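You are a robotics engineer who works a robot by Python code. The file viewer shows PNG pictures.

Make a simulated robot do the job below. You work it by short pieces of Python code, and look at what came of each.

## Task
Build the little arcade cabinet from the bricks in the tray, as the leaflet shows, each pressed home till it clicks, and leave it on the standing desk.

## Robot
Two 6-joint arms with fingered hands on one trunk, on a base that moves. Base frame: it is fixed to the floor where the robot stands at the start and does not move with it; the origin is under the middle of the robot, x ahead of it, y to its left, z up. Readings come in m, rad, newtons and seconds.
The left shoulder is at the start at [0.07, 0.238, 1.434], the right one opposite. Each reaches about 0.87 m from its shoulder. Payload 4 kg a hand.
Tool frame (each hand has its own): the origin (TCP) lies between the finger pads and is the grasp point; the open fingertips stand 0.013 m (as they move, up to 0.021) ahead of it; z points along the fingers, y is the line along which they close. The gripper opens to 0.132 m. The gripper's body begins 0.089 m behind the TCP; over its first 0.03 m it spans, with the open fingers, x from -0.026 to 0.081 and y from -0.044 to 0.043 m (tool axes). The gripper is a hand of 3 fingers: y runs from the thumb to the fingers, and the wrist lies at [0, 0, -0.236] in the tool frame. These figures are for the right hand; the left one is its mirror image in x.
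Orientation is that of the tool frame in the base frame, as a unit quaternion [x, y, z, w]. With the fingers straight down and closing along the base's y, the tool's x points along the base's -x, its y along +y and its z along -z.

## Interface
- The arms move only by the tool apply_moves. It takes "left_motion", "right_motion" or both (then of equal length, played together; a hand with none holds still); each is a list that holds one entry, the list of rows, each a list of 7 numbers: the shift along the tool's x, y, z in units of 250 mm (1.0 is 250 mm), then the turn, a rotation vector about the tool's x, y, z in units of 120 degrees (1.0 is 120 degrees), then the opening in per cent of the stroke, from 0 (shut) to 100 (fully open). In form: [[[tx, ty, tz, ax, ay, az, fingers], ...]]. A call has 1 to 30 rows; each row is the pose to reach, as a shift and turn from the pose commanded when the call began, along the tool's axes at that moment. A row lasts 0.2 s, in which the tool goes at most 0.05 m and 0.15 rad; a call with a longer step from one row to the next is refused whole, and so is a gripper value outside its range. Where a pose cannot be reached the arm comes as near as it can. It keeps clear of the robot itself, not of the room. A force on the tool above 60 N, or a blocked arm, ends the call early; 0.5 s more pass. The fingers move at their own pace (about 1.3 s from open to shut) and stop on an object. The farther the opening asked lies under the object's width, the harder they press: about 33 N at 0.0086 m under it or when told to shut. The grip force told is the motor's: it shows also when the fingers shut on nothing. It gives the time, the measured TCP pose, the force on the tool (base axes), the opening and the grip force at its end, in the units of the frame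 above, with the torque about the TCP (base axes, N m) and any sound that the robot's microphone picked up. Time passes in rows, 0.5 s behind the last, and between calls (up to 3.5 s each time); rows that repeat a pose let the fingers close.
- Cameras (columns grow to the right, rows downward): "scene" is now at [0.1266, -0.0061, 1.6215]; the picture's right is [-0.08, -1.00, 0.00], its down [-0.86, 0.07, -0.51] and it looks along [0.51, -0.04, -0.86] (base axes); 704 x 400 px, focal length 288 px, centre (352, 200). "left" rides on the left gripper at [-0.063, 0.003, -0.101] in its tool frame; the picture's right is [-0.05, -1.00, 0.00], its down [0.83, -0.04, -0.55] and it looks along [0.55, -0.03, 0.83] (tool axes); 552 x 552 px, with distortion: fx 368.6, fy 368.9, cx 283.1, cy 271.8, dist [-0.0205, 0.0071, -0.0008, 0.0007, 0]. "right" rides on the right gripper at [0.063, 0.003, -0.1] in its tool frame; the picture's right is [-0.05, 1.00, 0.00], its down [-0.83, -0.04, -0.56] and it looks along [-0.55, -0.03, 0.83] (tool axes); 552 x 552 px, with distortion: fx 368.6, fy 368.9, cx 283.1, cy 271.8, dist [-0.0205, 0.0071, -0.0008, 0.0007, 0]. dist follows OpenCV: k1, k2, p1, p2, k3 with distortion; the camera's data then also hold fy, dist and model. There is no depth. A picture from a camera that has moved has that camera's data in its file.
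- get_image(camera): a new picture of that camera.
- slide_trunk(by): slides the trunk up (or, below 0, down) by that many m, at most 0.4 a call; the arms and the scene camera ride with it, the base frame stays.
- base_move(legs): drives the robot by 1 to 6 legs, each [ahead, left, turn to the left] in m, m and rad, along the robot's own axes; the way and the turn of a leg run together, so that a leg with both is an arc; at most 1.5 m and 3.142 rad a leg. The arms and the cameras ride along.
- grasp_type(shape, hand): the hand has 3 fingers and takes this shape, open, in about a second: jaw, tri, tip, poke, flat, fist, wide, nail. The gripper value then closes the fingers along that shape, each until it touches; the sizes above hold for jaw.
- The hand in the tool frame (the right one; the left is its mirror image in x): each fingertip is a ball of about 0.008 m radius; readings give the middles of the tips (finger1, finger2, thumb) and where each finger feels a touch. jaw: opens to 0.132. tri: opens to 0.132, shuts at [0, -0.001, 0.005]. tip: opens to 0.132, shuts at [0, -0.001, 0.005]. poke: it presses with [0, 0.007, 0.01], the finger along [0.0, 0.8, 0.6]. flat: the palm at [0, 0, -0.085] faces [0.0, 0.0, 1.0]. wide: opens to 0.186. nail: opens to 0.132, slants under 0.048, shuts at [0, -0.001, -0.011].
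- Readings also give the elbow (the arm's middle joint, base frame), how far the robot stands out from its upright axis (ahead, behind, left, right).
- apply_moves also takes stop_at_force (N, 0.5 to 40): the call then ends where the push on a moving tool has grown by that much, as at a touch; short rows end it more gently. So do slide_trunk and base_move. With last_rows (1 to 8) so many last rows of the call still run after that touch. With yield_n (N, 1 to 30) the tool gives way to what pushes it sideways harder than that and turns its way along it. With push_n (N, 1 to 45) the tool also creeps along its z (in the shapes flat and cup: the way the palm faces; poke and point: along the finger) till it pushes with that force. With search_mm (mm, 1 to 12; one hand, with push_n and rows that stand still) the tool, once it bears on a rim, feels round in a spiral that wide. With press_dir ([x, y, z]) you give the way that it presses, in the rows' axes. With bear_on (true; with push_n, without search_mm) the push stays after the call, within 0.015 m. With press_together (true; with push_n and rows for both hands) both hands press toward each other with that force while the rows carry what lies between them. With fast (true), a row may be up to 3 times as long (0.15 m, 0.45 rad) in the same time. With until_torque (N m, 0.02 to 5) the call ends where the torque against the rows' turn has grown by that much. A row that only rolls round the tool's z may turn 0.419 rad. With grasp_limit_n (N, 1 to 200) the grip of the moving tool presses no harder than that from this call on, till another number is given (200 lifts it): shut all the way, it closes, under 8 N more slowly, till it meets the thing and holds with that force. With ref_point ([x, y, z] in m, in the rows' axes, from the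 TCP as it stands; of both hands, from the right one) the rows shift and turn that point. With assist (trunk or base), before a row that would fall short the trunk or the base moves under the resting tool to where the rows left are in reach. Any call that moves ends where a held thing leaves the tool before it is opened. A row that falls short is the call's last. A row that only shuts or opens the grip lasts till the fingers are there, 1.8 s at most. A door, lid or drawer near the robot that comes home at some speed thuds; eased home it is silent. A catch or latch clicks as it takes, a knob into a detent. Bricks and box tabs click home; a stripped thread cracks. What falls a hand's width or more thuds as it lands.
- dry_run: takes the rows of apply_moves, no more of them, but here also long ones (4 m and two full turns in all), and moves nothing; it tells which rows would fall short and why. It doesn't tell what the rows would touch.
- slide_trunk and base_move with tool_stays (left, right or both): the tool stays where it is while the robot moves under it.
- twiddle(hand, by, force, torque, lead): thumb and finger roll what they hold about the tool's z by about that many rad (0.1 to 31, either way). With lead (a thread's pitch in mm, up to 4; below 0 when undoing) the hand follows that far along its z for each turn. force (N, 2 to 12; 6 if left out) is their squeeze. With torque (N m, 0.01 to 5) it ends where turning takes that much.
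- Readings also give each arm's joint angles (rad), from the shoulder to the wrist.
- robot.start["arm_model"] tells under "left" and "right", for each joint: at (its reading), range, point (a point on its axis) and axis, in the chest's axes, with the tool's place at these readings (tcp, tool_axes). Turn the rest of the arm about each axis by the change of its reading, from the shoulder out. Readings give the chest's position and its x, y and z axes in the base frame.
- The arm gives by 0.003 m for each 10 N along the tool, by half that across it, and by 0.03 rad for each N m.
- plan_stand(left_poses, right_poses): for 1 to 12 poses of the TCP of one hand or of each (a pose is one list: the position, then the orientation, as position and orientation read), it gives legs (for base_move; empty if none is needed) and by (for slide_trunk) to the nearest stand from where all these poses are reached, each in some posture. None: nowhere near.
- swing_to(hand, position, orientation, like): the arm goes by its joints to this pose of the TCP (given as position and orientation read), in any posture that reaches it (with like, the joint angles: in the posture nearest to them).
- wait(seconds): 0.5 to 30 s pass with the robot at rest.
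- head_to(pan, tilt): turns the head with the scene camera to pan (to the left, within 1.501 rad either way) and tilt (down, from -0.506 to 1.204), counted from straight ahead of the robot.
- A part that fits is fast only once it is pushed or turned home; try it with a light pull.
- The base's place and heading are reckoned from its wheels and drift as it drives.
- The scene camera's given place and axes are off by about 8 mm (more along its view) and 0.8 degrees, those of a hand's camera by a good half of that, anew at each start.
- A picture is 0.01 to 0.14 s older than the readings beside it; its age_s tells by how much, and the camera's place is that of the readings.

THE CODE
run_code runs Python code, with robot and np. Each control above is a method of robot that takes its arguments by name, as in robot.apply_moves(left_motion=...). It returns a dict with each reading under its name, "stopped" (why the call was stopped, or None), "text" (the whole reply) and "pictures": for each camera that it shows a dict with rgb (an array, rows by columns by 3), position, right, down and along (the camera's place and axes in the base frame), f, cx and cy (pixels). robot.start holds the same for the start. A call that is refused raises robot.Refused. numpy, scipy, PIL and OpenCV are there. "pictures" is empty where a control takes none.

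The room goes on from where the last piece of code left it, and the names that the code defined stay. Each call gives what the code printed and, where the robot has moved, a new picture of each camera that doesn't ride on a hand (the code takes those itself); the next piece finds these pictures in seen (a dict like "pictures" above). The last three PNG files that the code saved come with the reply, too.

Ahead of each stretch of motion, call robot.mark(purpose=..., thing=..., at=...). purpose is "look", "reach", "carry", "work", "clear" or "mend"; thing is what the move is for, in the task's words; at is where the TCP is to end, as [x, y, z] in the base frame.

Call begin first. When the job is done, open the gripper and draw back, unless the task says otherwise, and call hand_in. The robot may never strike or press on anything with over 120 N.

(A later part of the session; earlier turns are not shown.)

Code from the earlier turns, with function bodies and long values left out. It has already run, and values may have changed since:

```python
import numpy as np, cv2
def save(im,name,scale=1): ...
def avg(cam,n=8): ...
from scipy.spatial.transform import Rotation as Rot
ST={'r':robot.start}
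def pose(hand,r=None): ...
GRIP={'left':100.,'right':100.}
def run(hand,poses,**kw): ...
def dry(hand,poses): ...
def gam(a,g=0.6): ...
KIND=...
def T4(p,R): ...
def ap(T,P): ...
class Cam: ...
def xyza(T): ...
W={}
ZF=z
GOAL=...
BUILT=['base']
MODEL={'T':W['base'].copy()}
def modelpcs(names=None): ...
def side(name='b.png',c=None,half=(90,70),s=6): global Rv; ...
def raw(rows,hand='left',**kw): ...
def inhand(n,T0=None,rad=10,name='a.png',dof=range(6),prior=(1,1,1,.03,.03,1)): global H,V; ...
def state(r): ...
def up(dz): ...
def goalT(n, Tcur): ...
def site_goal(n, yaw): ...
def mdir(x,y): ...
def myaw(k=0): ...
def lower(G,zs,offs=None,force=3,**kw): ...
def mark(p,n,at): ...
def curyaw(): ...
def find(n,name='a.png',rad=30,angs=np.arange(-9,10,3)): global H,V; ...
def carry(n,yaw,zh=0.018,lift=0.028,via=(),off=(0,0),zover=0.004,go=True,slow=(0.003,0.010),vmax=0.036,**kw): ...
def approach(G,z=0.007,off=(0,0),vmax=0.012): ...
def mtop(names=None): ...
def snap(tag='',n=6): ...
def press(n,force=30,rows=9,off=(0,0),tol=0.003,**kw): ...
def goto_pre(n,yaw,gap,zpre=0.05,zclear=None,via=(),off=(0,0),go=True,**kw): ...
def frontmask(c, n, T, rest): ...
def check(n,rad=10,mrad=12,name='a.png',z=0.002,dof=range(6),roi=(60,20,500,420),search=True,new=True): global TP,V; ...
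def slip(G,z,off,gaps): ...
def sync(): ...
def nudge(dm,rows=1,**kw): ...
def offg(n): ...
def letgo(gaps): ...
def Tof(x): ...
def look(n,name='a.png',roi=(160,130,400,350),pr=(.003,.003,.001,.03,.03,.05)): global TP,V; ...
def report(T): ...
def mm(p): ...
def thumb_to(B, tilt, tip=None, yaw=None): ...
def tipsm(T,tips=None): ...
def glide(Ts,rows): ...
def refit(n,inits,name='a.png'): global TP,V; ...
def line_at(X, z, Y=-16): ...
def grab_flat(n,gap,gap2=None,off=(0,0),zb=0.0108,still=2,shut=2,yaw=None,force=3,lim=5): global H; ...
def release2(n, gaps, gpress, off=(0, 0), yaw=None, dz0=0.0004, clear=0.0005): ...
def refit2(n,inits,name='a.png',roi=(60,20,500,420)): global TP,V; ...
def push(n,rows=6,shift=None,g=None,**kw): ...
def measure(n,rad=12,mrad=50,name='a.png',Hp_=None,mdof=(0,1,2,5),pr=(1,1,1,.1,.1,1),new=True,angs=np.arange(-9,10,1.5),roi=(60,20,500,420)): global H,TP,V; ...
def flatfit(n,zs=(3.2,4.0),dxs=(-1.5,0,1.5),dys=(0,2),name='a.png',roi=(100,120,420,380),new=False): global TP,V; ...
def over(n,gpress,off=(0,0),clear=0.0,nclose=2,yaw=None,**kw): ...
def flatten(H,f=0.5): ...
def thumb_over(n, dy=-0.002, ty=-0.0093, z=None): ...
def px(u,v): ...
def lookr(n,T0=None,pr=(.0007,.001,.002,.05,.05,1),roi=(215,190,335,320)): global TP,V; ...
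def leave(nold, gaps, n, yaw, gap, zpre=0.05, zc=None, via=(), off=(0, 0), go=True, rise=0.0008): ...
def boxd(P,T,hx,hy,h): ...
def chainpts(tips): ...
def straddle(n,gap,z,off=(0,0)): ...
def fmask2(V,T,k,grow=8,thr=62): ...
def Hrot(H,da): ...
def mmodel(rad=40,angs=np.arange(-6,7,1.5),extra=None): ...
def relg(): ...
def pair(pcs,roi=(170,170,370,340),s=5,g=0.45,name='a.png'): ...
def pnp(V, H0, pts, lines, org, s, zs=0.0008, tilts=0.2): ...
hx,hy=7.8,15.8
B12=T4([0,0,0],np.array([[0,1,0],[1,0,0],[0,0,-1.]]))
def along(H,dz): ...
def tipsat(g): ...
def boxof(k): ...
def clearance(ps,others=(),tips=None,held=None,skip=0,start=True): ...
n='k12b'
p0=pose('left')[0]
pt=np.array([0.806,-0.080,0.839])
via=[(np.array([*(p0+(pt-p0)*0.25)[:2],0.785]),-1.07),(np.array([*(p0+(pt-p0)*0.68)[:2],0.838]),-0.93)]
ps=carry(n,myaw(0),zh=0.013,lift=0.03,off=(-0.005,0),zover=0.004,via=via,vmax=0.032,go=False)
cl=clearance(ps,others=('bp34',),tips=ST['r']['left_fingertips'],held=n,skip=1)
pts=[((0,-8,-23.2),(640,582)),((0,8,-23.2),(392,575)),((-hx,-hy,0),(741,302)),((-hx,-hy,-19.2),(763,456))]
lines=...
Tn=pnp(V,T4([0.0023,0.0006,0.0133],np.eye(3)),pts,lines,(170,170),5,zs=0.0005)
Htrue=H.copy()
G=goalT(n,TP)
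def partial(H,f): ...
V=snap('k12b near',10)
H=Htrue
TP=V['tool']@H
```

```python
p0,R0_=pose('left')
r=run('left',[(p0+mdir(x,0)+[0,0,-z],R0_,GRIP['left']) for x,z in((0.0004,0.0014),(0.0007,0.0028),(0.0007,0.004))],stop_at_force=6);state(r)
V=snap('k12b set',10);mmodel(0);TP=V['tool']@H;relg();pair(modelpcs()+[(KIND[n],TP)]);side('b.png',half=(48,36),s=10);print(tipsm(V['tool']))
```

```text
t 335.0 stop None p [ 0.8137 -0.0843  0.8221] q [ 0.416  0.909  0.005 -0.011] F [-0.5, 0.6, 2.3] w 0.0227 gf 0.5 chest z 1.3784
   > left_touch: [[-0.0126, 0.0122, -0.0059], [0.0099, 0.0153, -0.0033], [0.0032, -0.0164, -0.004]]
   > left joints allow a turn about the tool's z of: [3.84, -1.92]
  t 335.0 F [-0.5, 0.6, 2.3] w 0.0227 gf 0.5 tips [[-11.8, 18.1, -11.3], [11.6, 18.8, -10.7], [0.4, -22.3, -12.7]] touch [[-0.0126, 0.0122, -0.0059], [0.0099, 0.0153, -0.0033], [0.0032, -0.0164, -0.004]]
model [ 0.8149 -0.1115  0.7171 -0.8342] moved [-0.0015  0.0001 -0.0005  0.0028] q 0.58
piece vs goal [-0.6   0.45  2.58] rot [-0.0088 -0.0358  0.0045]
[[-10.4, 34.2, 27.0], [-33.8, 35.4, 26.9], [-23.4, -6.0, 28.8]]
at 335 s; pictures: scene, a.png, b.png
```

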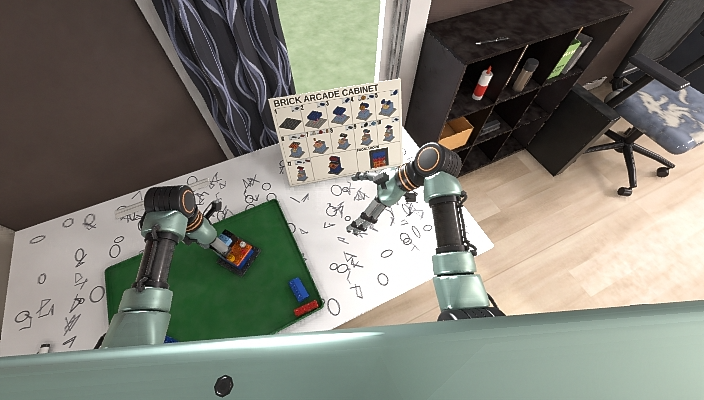

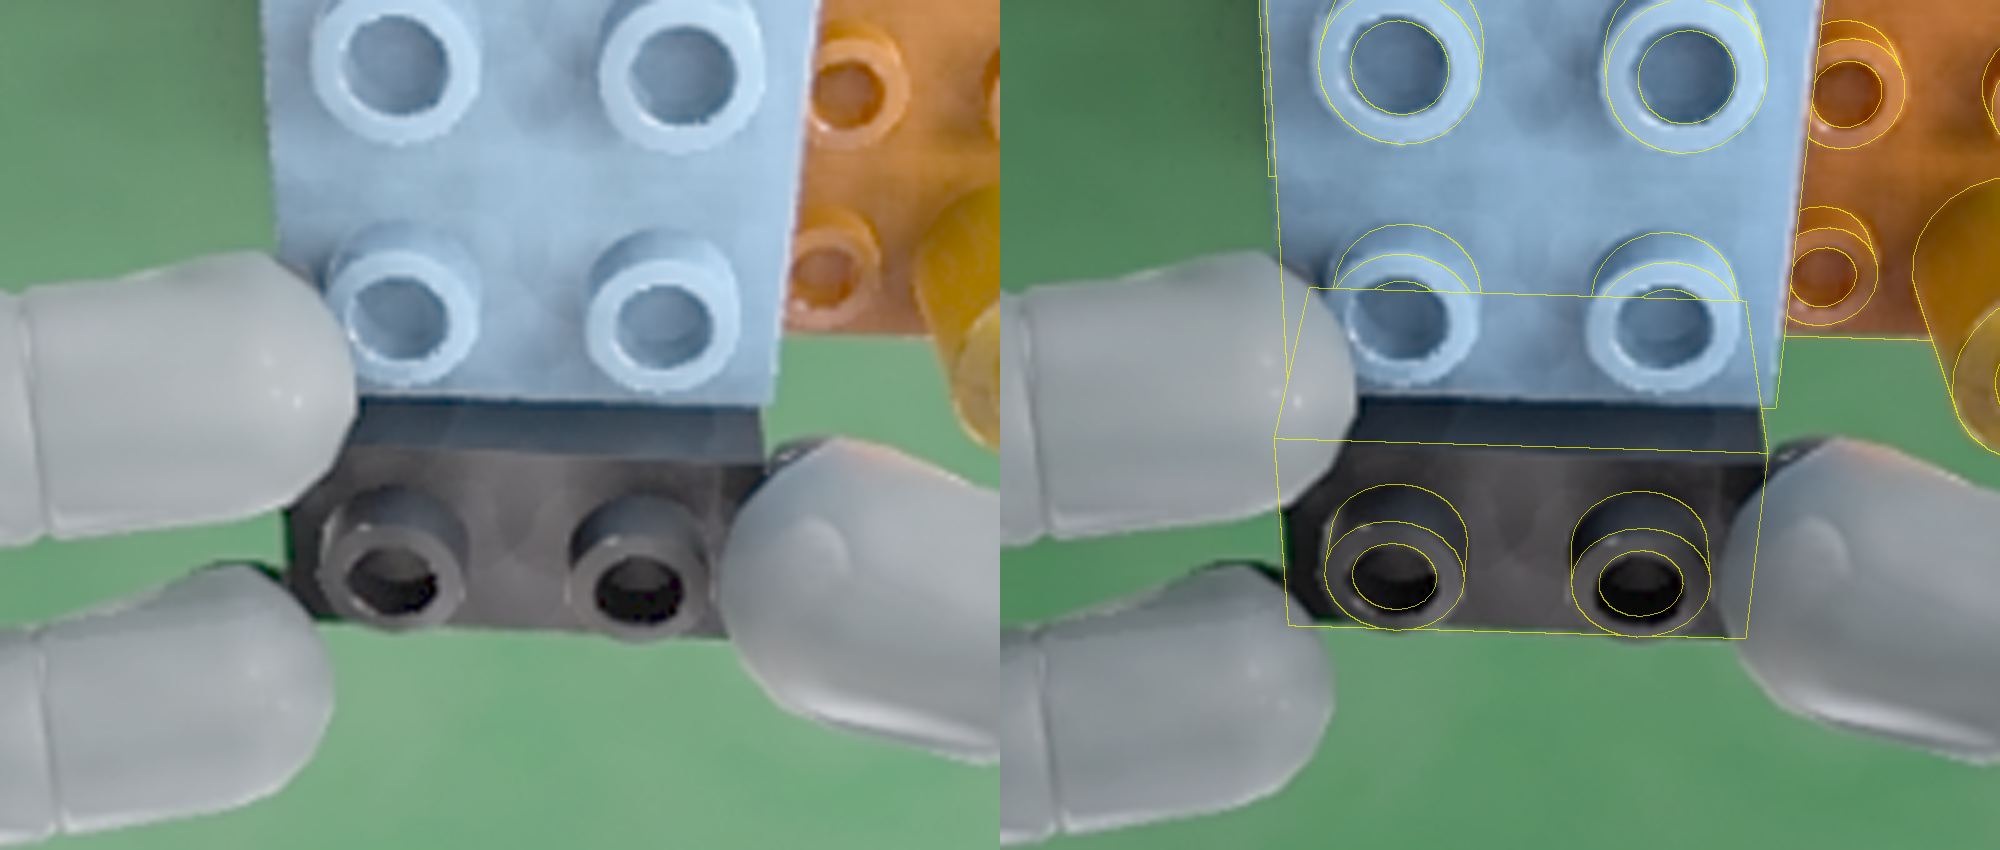

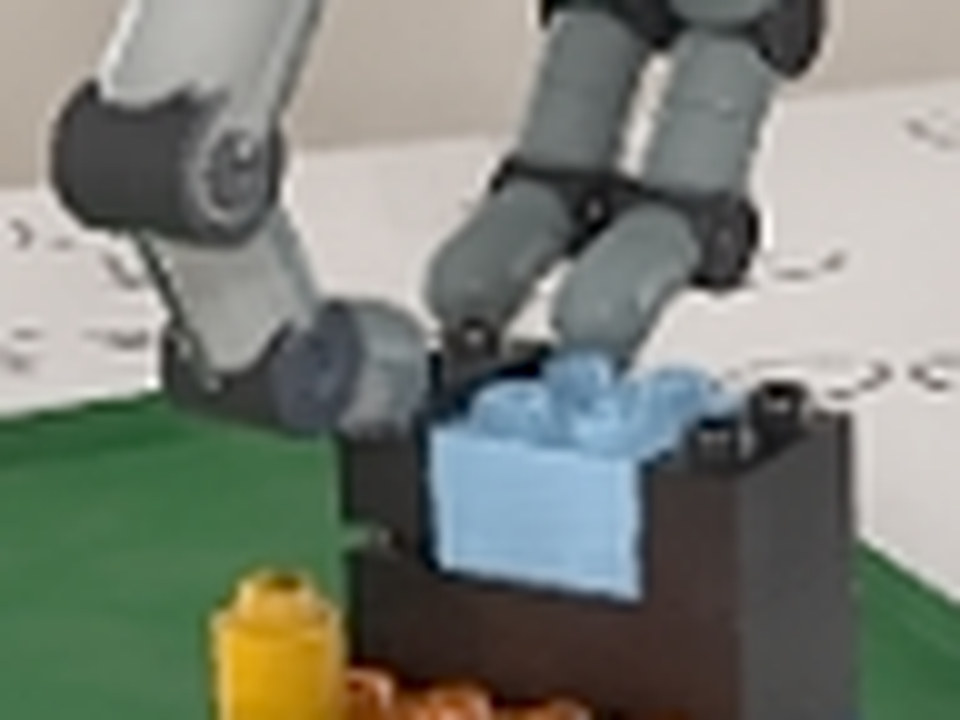

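```python
TP=up(0.003)@goalT(n,TP)
r=release2(n,(0.028,0.032),0.009,off=(0.0075,0),yaw=myaw(0))
V=snap('k12b free',10);H=np.linalg.inv(V['tool'])@TP;mmodel(0);TP=up(0.0032)@goalT(n,TP);pair(modelpcs()+[(KIND[n],TP)]);side('b.png',half=(48,36),s=10);print(tipsm(V['tool']))
```

```text
t 337.5 stop None p [ 0.8183 -0.0881  0.8312] q [ 0.407  0.914  0.004 -0.003] F [0.9, -0.4, -0.1] w 0.0129 gf 4.2 chest z 1.3784
   > left joints allow a turn about the tool's z of: [4.014, -1.92]
  t 337.5 F [0.9, -0.4, -0.1] w 0.0129 gf 4.2 tips [[-12.6, 12.7, -11.5], [11.8, 12.9, -10.9], [0.0, -15.5, -11.9]] touch None
model [ 0.815  -0.1129  0.717  -0.8355] moved [ 0.0002 -0.0014 -0.     -0.0013] q 0.6
[[-4.2, 29.4, 36.8], [-28.6, 29.7, 36.3], [-16.9, 1.2, 37.2]]
at 338 s; pictures: scene, a.png, b.png
```

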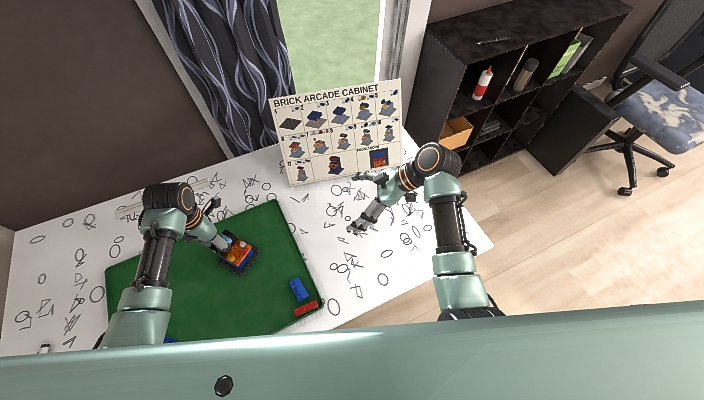

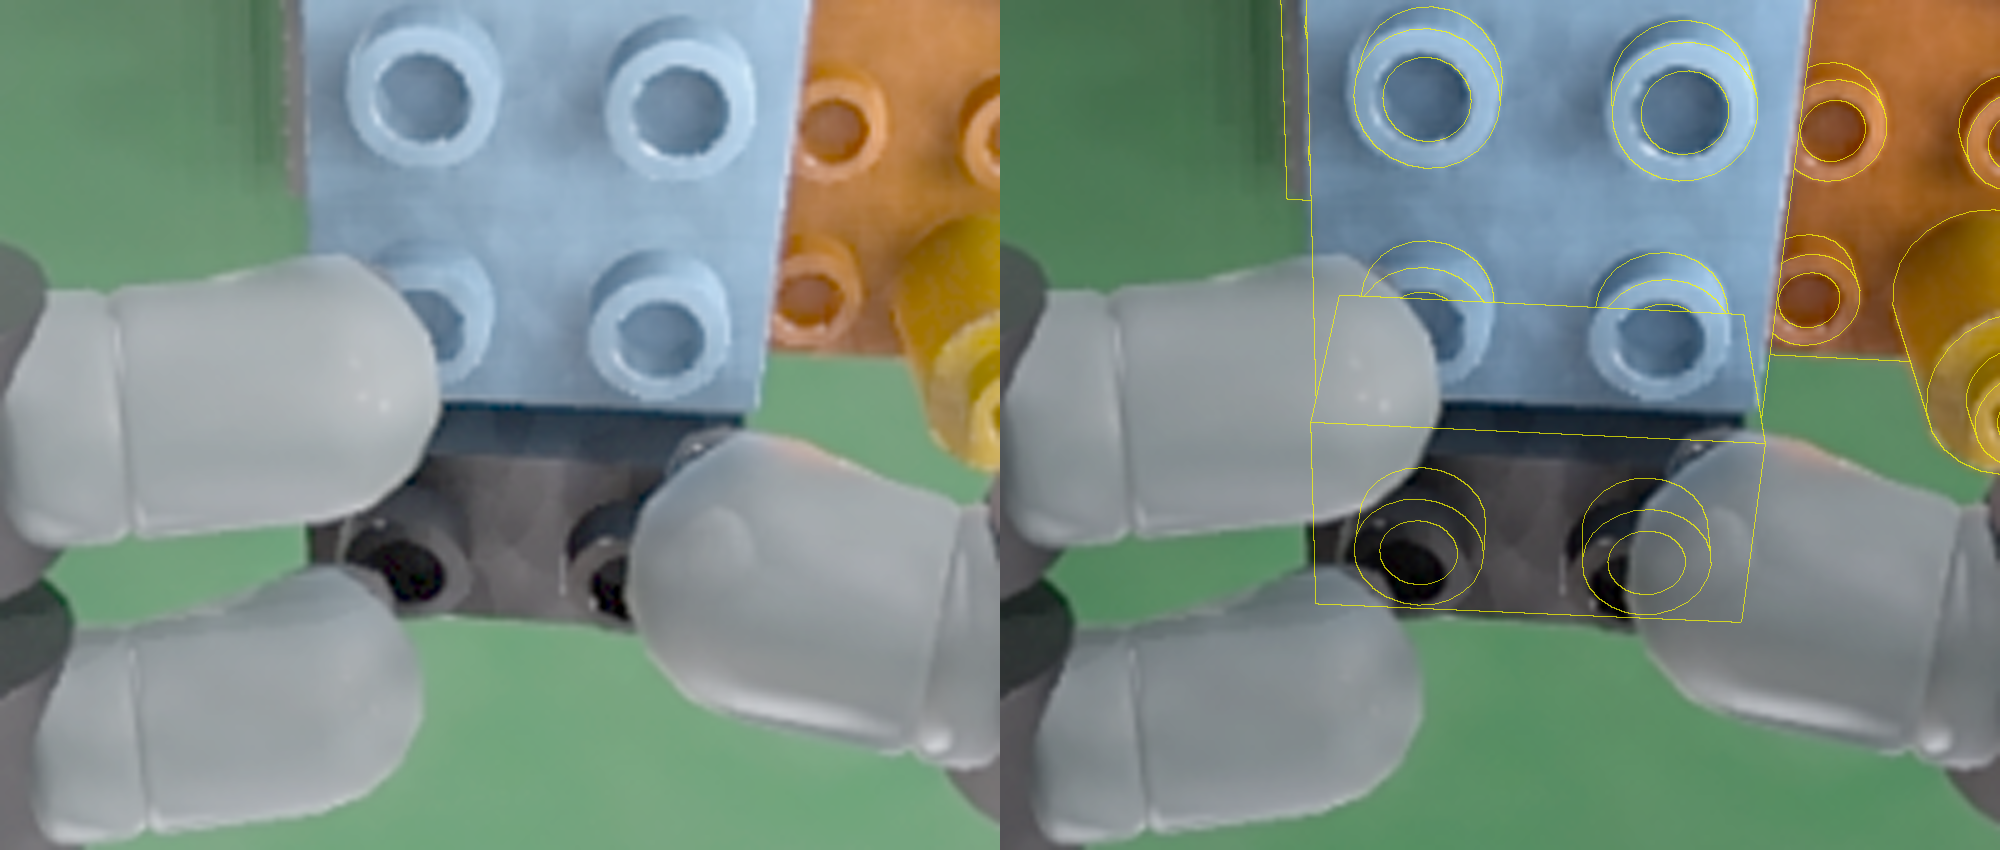

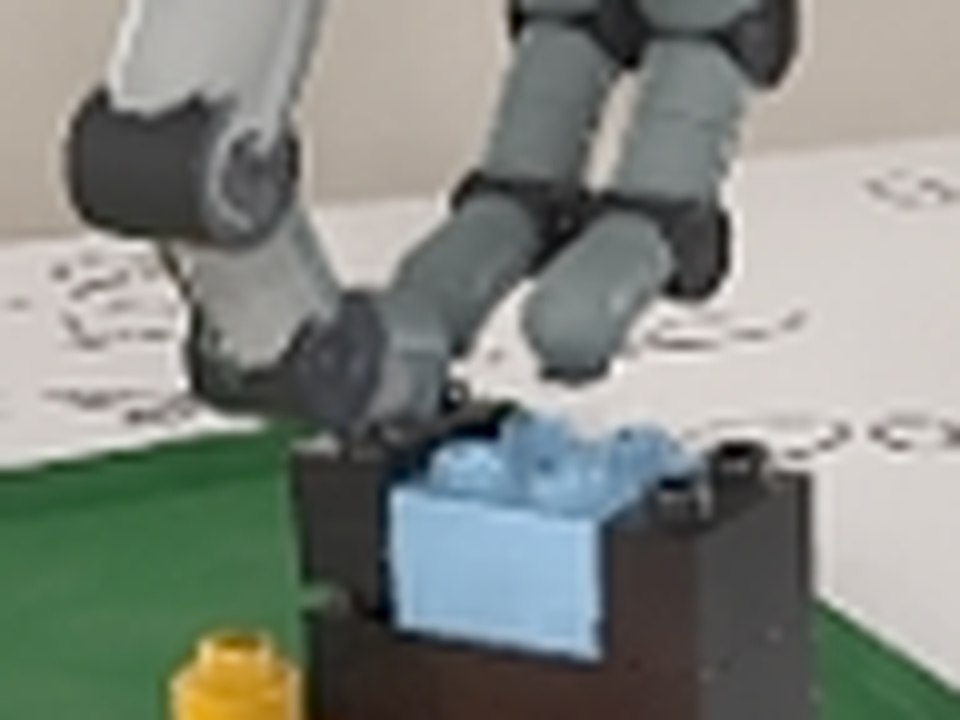

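```python
pts=[((0,8,-23.2),(405,571))]
lines=[((hx,-hy,-19.2),(hx,hy,-19.2),p) for p in((420,617),(630,631))]+[((-hx,-hy,-19.2),(-hx,hy,-19.2),p) for p in((430,453),(660,462))]+[((-hx,hy,-19.2),(hx,hy,-19.2),p) for p in((307,530),(309,560))]+[((-hx,-hy,0),(-hx,-hy,-19.2),(744,420))]
pts+=[((0,-8,-23.2),(630,582))]
for z in (0.0032,0.004):
  for tl in (0.003,0.1):
    H0=np.linalg.inv(V['tool'])@up(z)@goalT(n,TP)
    Tn=pnp(V,H0,pts,lines,(170,170),5,zs=0.0001,tilts=tl);TP=V['tool']@Tn@B12;relg()
Rv=avg('right',12);cr=Cam(Rv);P=ap(MODEL['T'],np.array([-0.024,0.0,0.097]));u=cr.proj(P)[0];x0,y0=int(u[0])-24,int(u[1])-20
a=cv2.resize(gam(Rv['rgb'][y0:y0+44,x0:x0+56],0.5)[::-1,::-1].copy(),None,fx=18,fy=18,interpolation=cv2.INTER_CUBIC);save(a,'b.png')
```

```text
pnp [ 0.0087 -0.0001  0.0222  0.001  -0.0019  0.0029] res [ 1.2 -0.2  1.7 -0.2  3.1  1.5 -2.2 -1.2 -1.4 -1.9  0.3  0.6  0.3 -0.6]
piece vs goal [-1.77  0.75  3.16] rot [ 0.0031  0.0031 -0.0073]
pnp [ 0.0073 -0.0015  0.0222  0.0741 -0.0717 -0.054 ] res [-0.3  0.6 -0.2  0.5  0.7 -0.7 -0.7 -0.2 -0.5 -0.   1.   0.2  0.7 -0.7]
piece vs goal [-0.34 -0.56  3.18] rot [-0.0701 -0.0667  0.0497]
pnp [ 0.0082 -0.0002  0.0214  0.001  -0.002   0.0008] res [ 1.   0.   2.1 -0.1  3.4  1.7 -2.4 -1.5 -1.9 -2.4  1.   0.8  0.3 -0.7]
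piece vs goal [-1.23  0.74  3.93] rot [ 0.003   0.0029 -0.0051]
pnp [ 0.0066 -0.0018  0.0214  0.0915 -0.0795 -0.0708] res [-0.8  0.8 -0.3  0.6  0.8 -0.8 -0.6 -0.5 -0.7  0.1  1.6  0.2  0.9 -0.8]
piece vs goal [ 0.36 -0.88  3.97] rot [-0.0874 -0.0745  0.0666]
at 338 s; pictures: b.png
```

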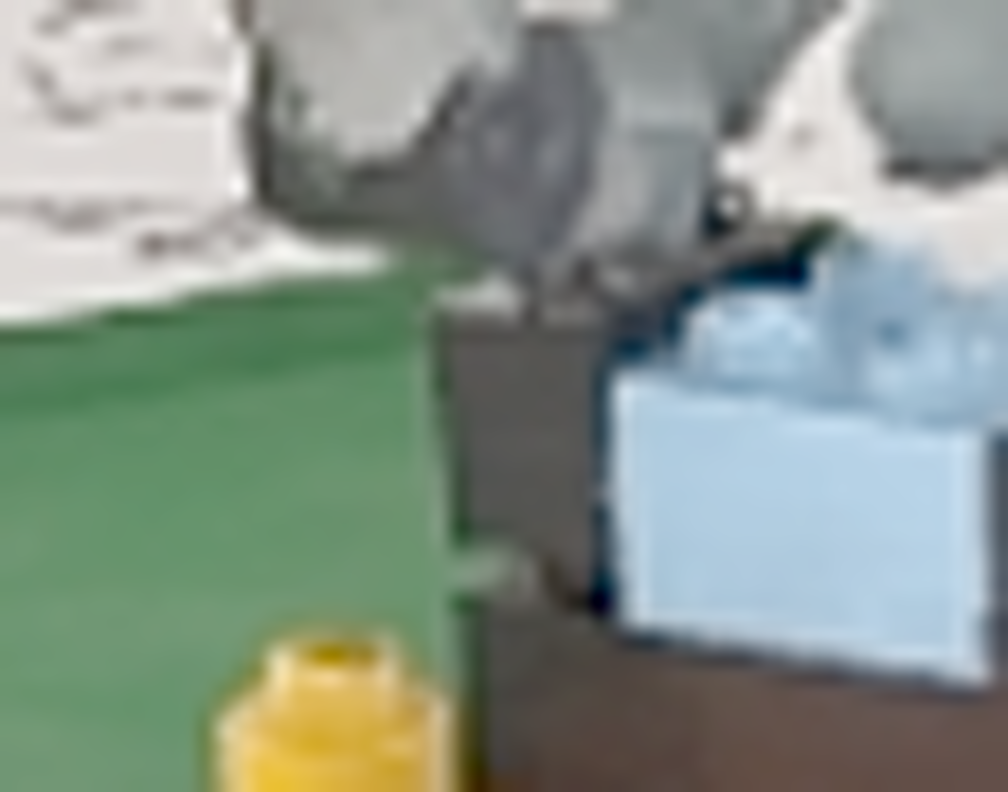

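```python
R=pose('left')[1];d=[float(x) for x in R.T@np.array([0,0,-1.])];s=R.T@mdir(0.0010,-0.0005);g=GRIP['left']
r=raw([(0,0,0,0,0,0,g)]*3+[(*(s*0.5),0,0,0,g),(*s,0,0,0,g)],push_n=5,press_dir=d);state(r)
V=snap('k12b lean',10);H=np.linalg.inv(V['tool'])@TP;mmodel(0);TP=up(0.003)@goalT(n,TP);pair(modelpcs()+[(KIND[n],TP)]);side('b.png',half=(48,36),s=10);print(tipsm(V['tool']))
```

```text
t 339.0 stop None p [ 0.8183 -0.0891  0.8268] q [ 0.406  0.914  0.001 -0.001] F [0.0, -0.2, 2.8] w 0.0092 gf 0.1 chest z 1.3784
   > left_touch: [-, [0.0106, 0.0102, -0.0042], [0.0048, -0.0076, -0.0042]]
   > left joints allow a turn about the tool's z of: [4.014, -1.92]
   tips [[-0.0126, 0.0117, -0.0113], [0.0117, 0.0119, -0.0109], [0.0004, -0.0127, -0.0122]]
  t 339.0 F [0.0, -0.2, 2.8] w 0.0092 gf 0.1 tips [[-12.6, 11.7, -11.3], [11.7, 11.9, -10.9], [0.4, -12.7, -12.2]] touch [None, [0.0106, 0.0102, -0.0042], [0.0048, -0.0076, -0.0042]]
model [ 0.8151 -0.111   0.7169 -0.8351] moved [ 0.      0.0019 -0.0001  0.0004] q 0.6
[[-2.6, 28.5, 32.7], [-26.9, 28.8, 32.3], [-15.7, 4.1, 33.6]]
at 339 s; pictures: scene, a.png, b.png
```

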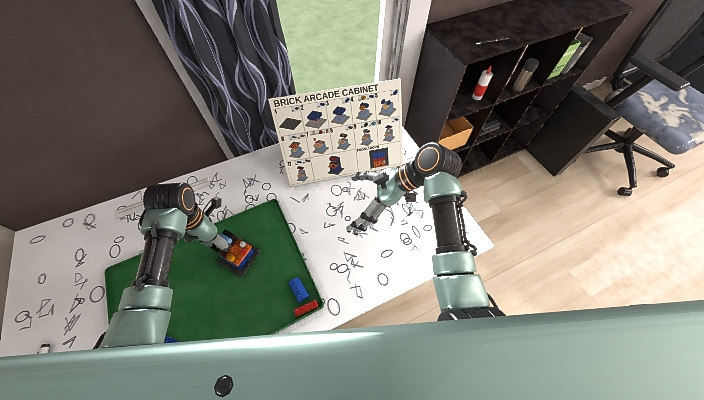

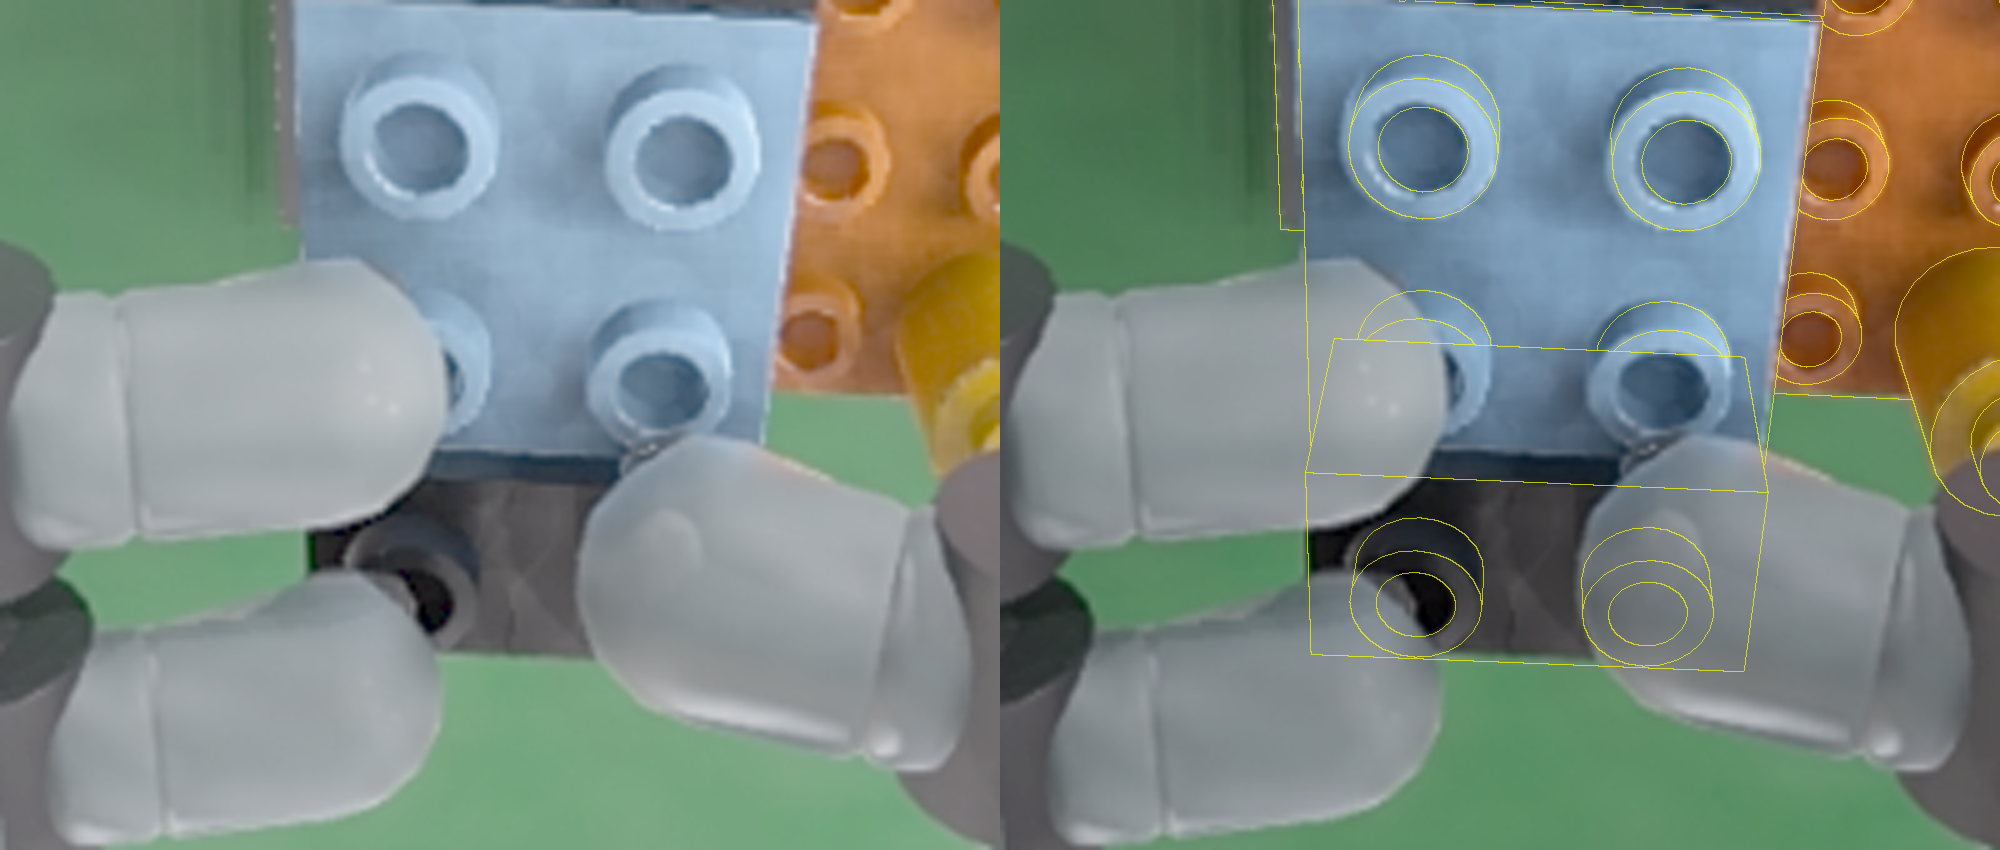

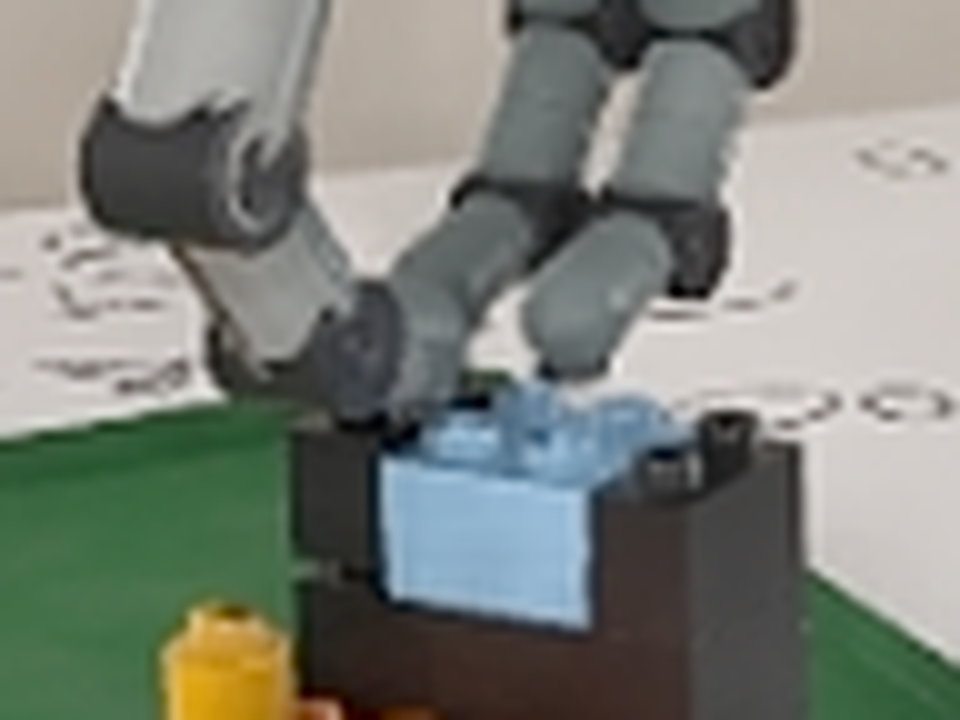

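```python
r=push(21,rows=6);print('click' in r['text'])
V=snap('k12b pressed',10);mmodel(10,np.array([0]));TP=goalT(n,TP);pair(modelpcs()+[(KIND[n],TP)]);side('b.png',half=(48,36),s=10);print(tipsm(V['tool']))
```

```text
t 340.5 stop None p [ 0.8192 -0.09    0.8237] q [0.406 0.914 0.001 0.001] F [-1.7, 2.2, 22.8] w 0.0104 gf 0.1 chest z 1.3787
   > left_mean force: [-1.17, 1.38, 15.71]
   > left_touch: [[-0.0091, 0.0078, -0.0042], [0.011, 0.0101, -0.0037], [-0.0011, -0.0088, -0.0038]]
   > right_mean force: [-0.02, -0.07, -0.05]
   > left joints allow a turn about the tool's z of: [3.84, -1.92]
   > heard: click
   tips [[-0.0121, 0.012, -0.0123], [0.0113, 0.0121, -0.0117], [-0.0002, -0.0138, -0.0133]]
  t 340.5 F [-1.7, 2.2, 22.8] w 0.0104 gf 0.1 tips [[-12.1, 12.0, -12.3], [11.3, 12.1, -11.7], [-0.2, -13.8, -13.3]] touch [[-0.0091, 0.0078, -0.0042], [0.011, 0.0101, -0.0037], [-0.0011, -0.0088, -0.0038]]
True
model [ 0.8149 -0.1133  0.7175 -0.8338] moved [-0.0001 -0.0023  0.0006  0.0013] q 0.58
[[-2.9, 28.7, 30.1], [-26.3, 28.9, 29.4], [-14.9, 3.0, 30.9]]
at 341 s; pictures: scene, a.png, b.png
```

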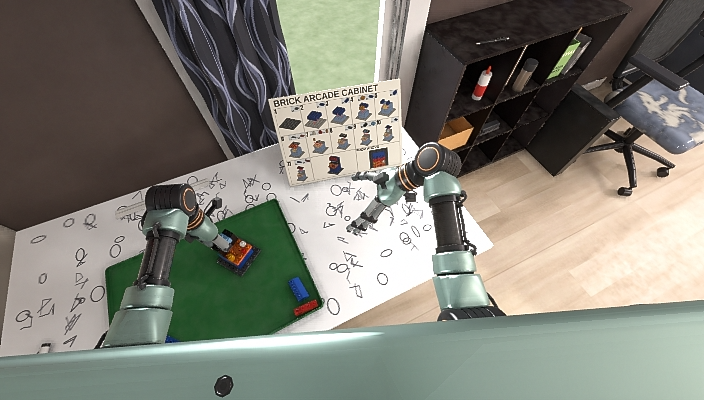

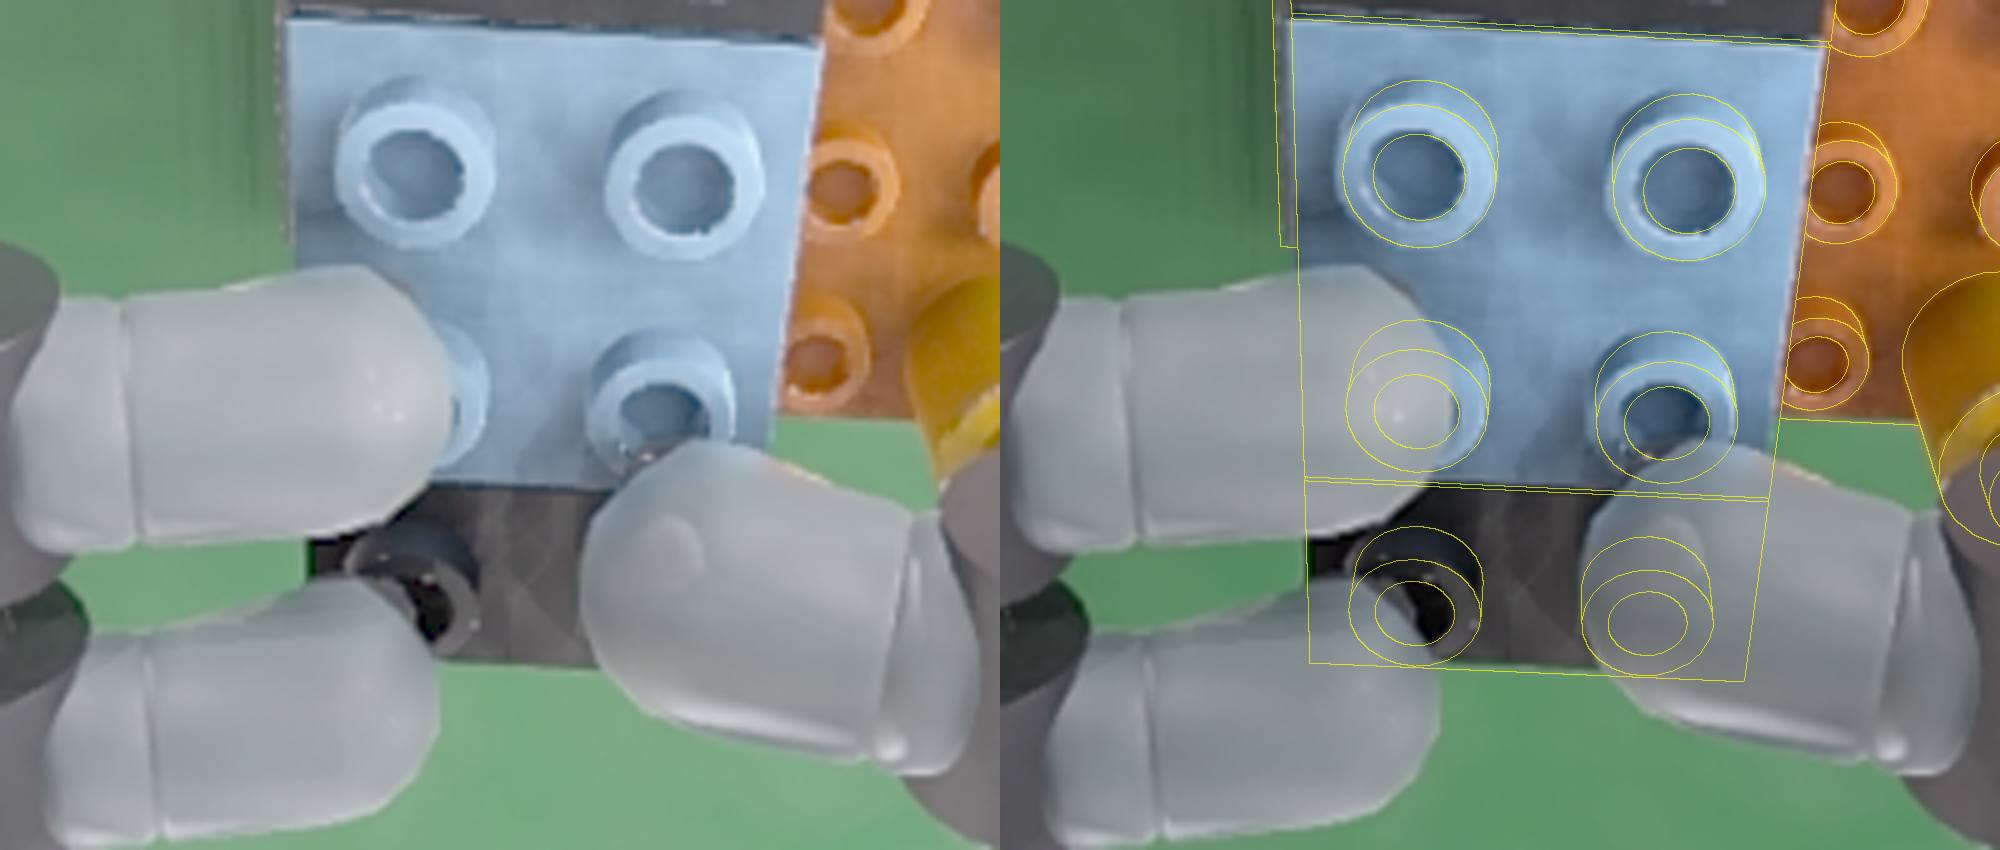

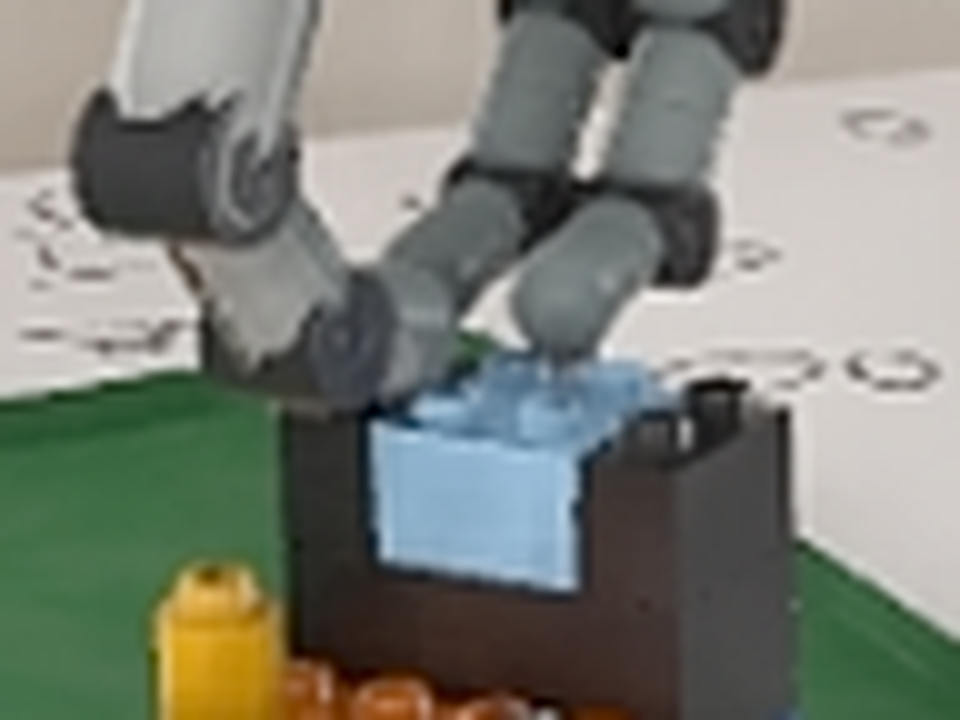

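```python
BUILT.append('k12b');n='bp34'
ps=goto_pre(n,xyza(W[n])[3],0.047,zpre=0.05,go=False)
cl=clearance(ps,skip=1);print([(a,float(b),c_) for a,b,c_ in cl])
if 'short' not in dry('left',ps) and min(c_[1] for c_ in cl)>3:
    mark('reach',n,ps[-1][0]);r=run('left',ps);state(r);find(n,rad=20)
```

```text
commanded - measured [ 0.001   0.0012 -0.011 ]
14 every row is in reach
left fingertips at the last pose, as now bent (base frame): [[0.629, 0.091, 0.781], [0.644, 0.11, 0.781], [0.617, 0.116, 0.782]]
[(1, 17.1, 'lb22'), (2, 17.9, 'lb22'), (3, 19.3, 'k12b'), (4, 29.9, 'k12b'), (5, 44.3, 'k12b'), (6, 56.5, 'k12b'), (7, 71.0, 'k12b'), (8, 86.9, 'k12b'), (9, 103.9, 'k12b'), (10, 124.1, 'k12b'), (11, 146.7, 'k12b'), (12, 167.9, 'k12b'), (13, 181.6, 'k12b')]
t 343.9 stop None p [0.6262 0.1092 0.7682] q [ 0.907  0.422 -0.003 -0.001] F [-0.5, 0.0, 0.0] w 0.0471 gf 0.1 chest z 1.3784
   > left joints allow a turn about the tool's z of: [2.618, -3.316]
  t 343.9 F [-0.5, 0.0, 0.0] w 0.0471 gf 0.1 tips [[-12.1, 31.5, -10.4], [11.7, 31.0, -9.8], [-0.1, -33.1, -12.2]] touch None
bp34 [ 0.6278  0.1089  0.7163 -2.2706] was [ 0.6276  0.1082  0.7167 -2.2702] q 0.76 sig [0.     0.     0.     0.0005]
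at 344 s; pictures: scene, a.png
```

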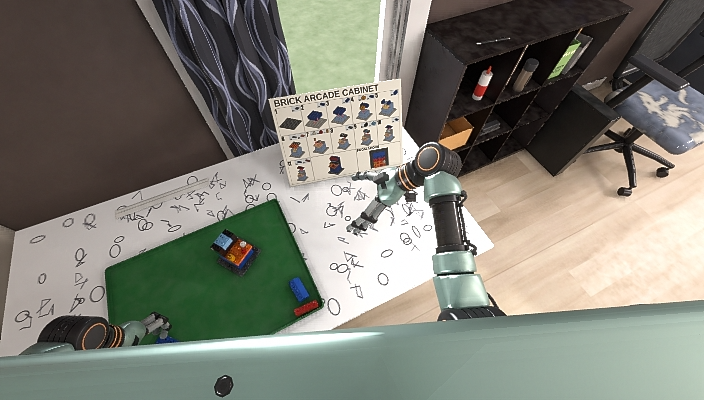

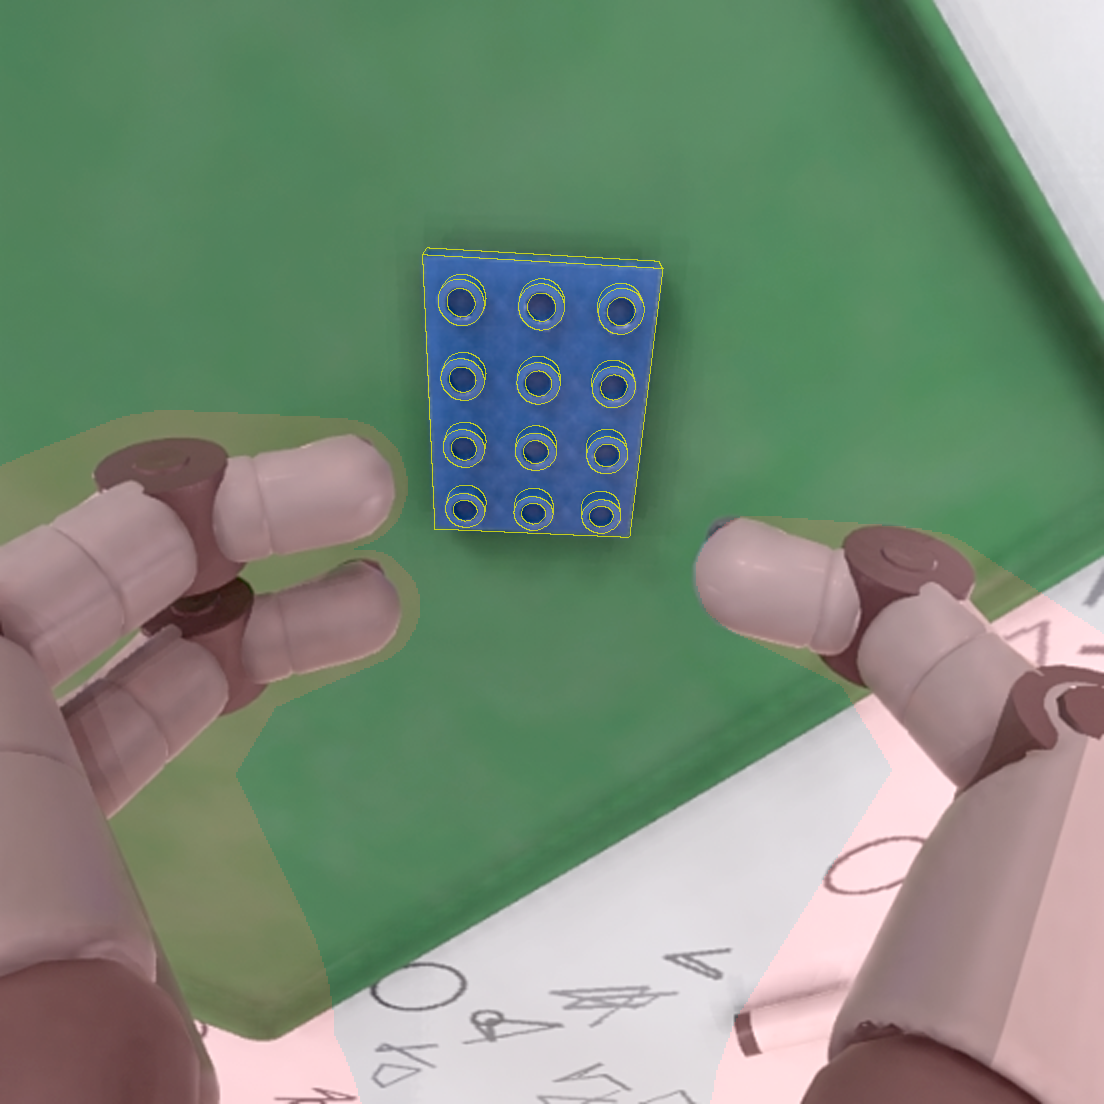

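```python
r=straddle(n,0.047,W[n][2,3]+0.0005-ZF,off=(0.001,0))
T=inhand(n,prior=(1,1,1,.01,.01,1))
```

```text
t 345.3 stop None p [0.6301 0.1072 0.7166] q [ 0.906  0.423  0.002 -0.002] F [-0.2, 0.2, -0.8] w 0.0474 gf 0.0 chest z 1.3784
   > left joints allow a turn about the tool's z of: [2.443, -3.491]
  t 345.3 F [-0.2, 0.2, -0.8] w 0.0474 gf 0.0 tips [[-12.1, 31.5, -10.4], [11.7, 31.0, -9.8], [-0.1, -33.1, -12.2]] touch None
in tool [-0.0005 -0.0007  0.0002] tilt [-0.0014 -0.0003] yaw -0.0006 world [ 0.6277  0.1087  0.7172 -2.2716] q 0.66
at 345 s; pictures: scene, a.png
```

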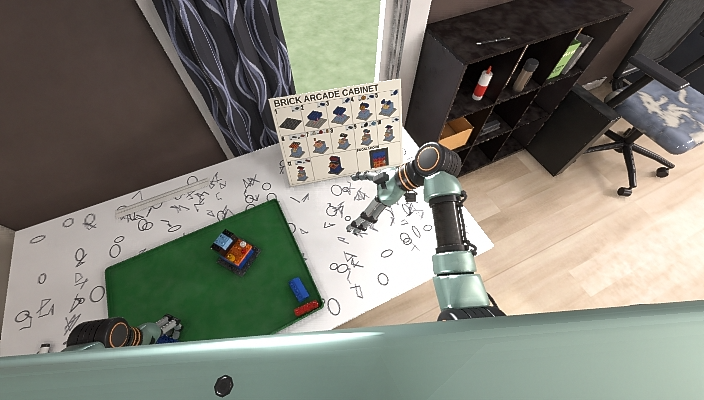

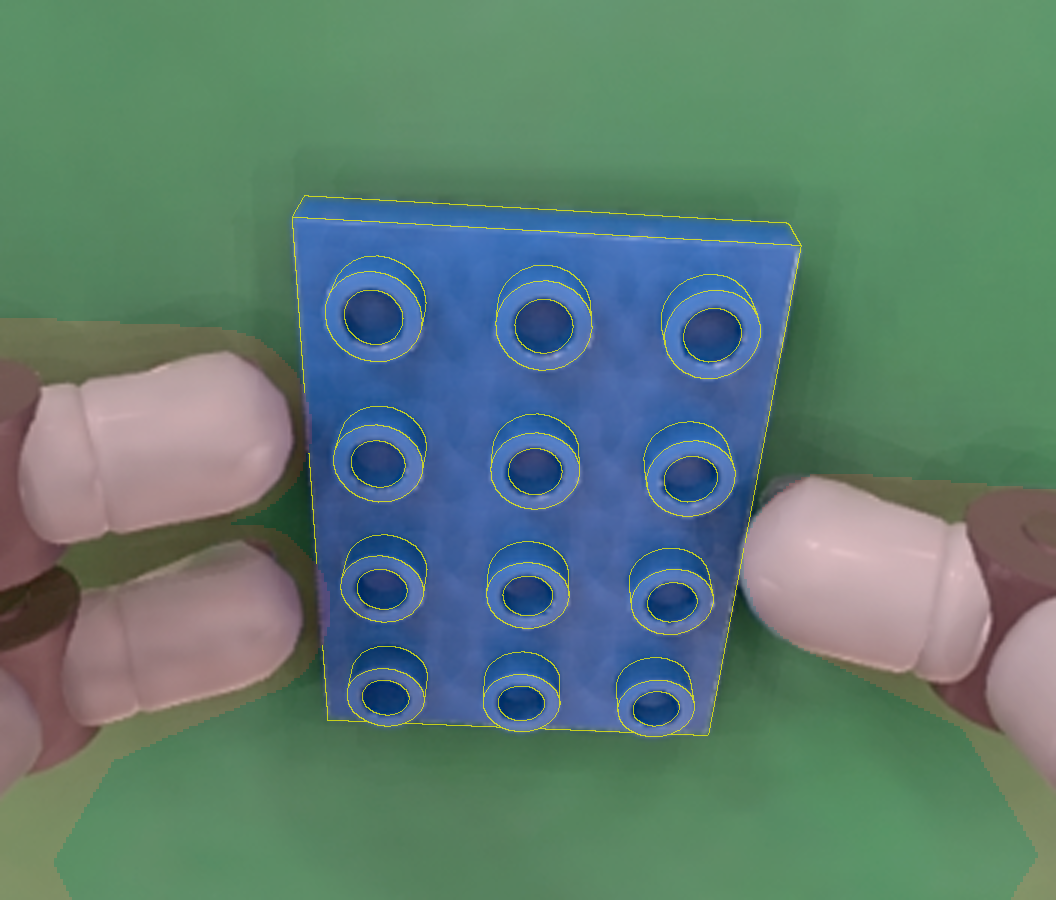

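```python
p0,R0_=pose('left')
r=run('left',[(p0,R0_,0)],grasp_limit_n=5);state(r)
T=inhand(n,T0=T,prior=(1,1,1,.03,.03,1))
```

```text
t 346.2 stop None p [0.6302 0.1071 0.7171] q [ 0.906  0.423  0.002 -0.002] F [-0.2, 0.5, 1.2] w 0.0395 gf 4.5 chest z 1.3784
   > left_mean force: [0.13, -0.07, 1.12]
   > left_touch: [[-0.0116, 0.0228, -0.004], [0.0123, 0.0229, -0.0044], [-0.0008, -0.0246, -0.0027]]
   > right_mean force: [-0.22, 0.32, 0.16]
   > left joints allow a turn about the tool's z of: [2.443, -3.491]
  t 346.2 F [-0.2, 0.5, 1.2] w 0.0395 gf 4.5 tips [[-11.9, 26.3, -11.4], [11.6, 27.6, -11.5], [0.7, -30.7, -10.5]] touch [[-0.0116, 0.0228, -0.004], [0.0123, 0.0229, -0.0044], [-0.0008, -0.0246, -0.0027]]
in tool [-0.0008 -0.0003  0.0006] tilt [-0.0021  0.002 ] yaw -0.0019 world [ 0.6278  0.1082  0.7174 -2.2726] q 0.66
at 346 s; pictures: scene, a.png
```

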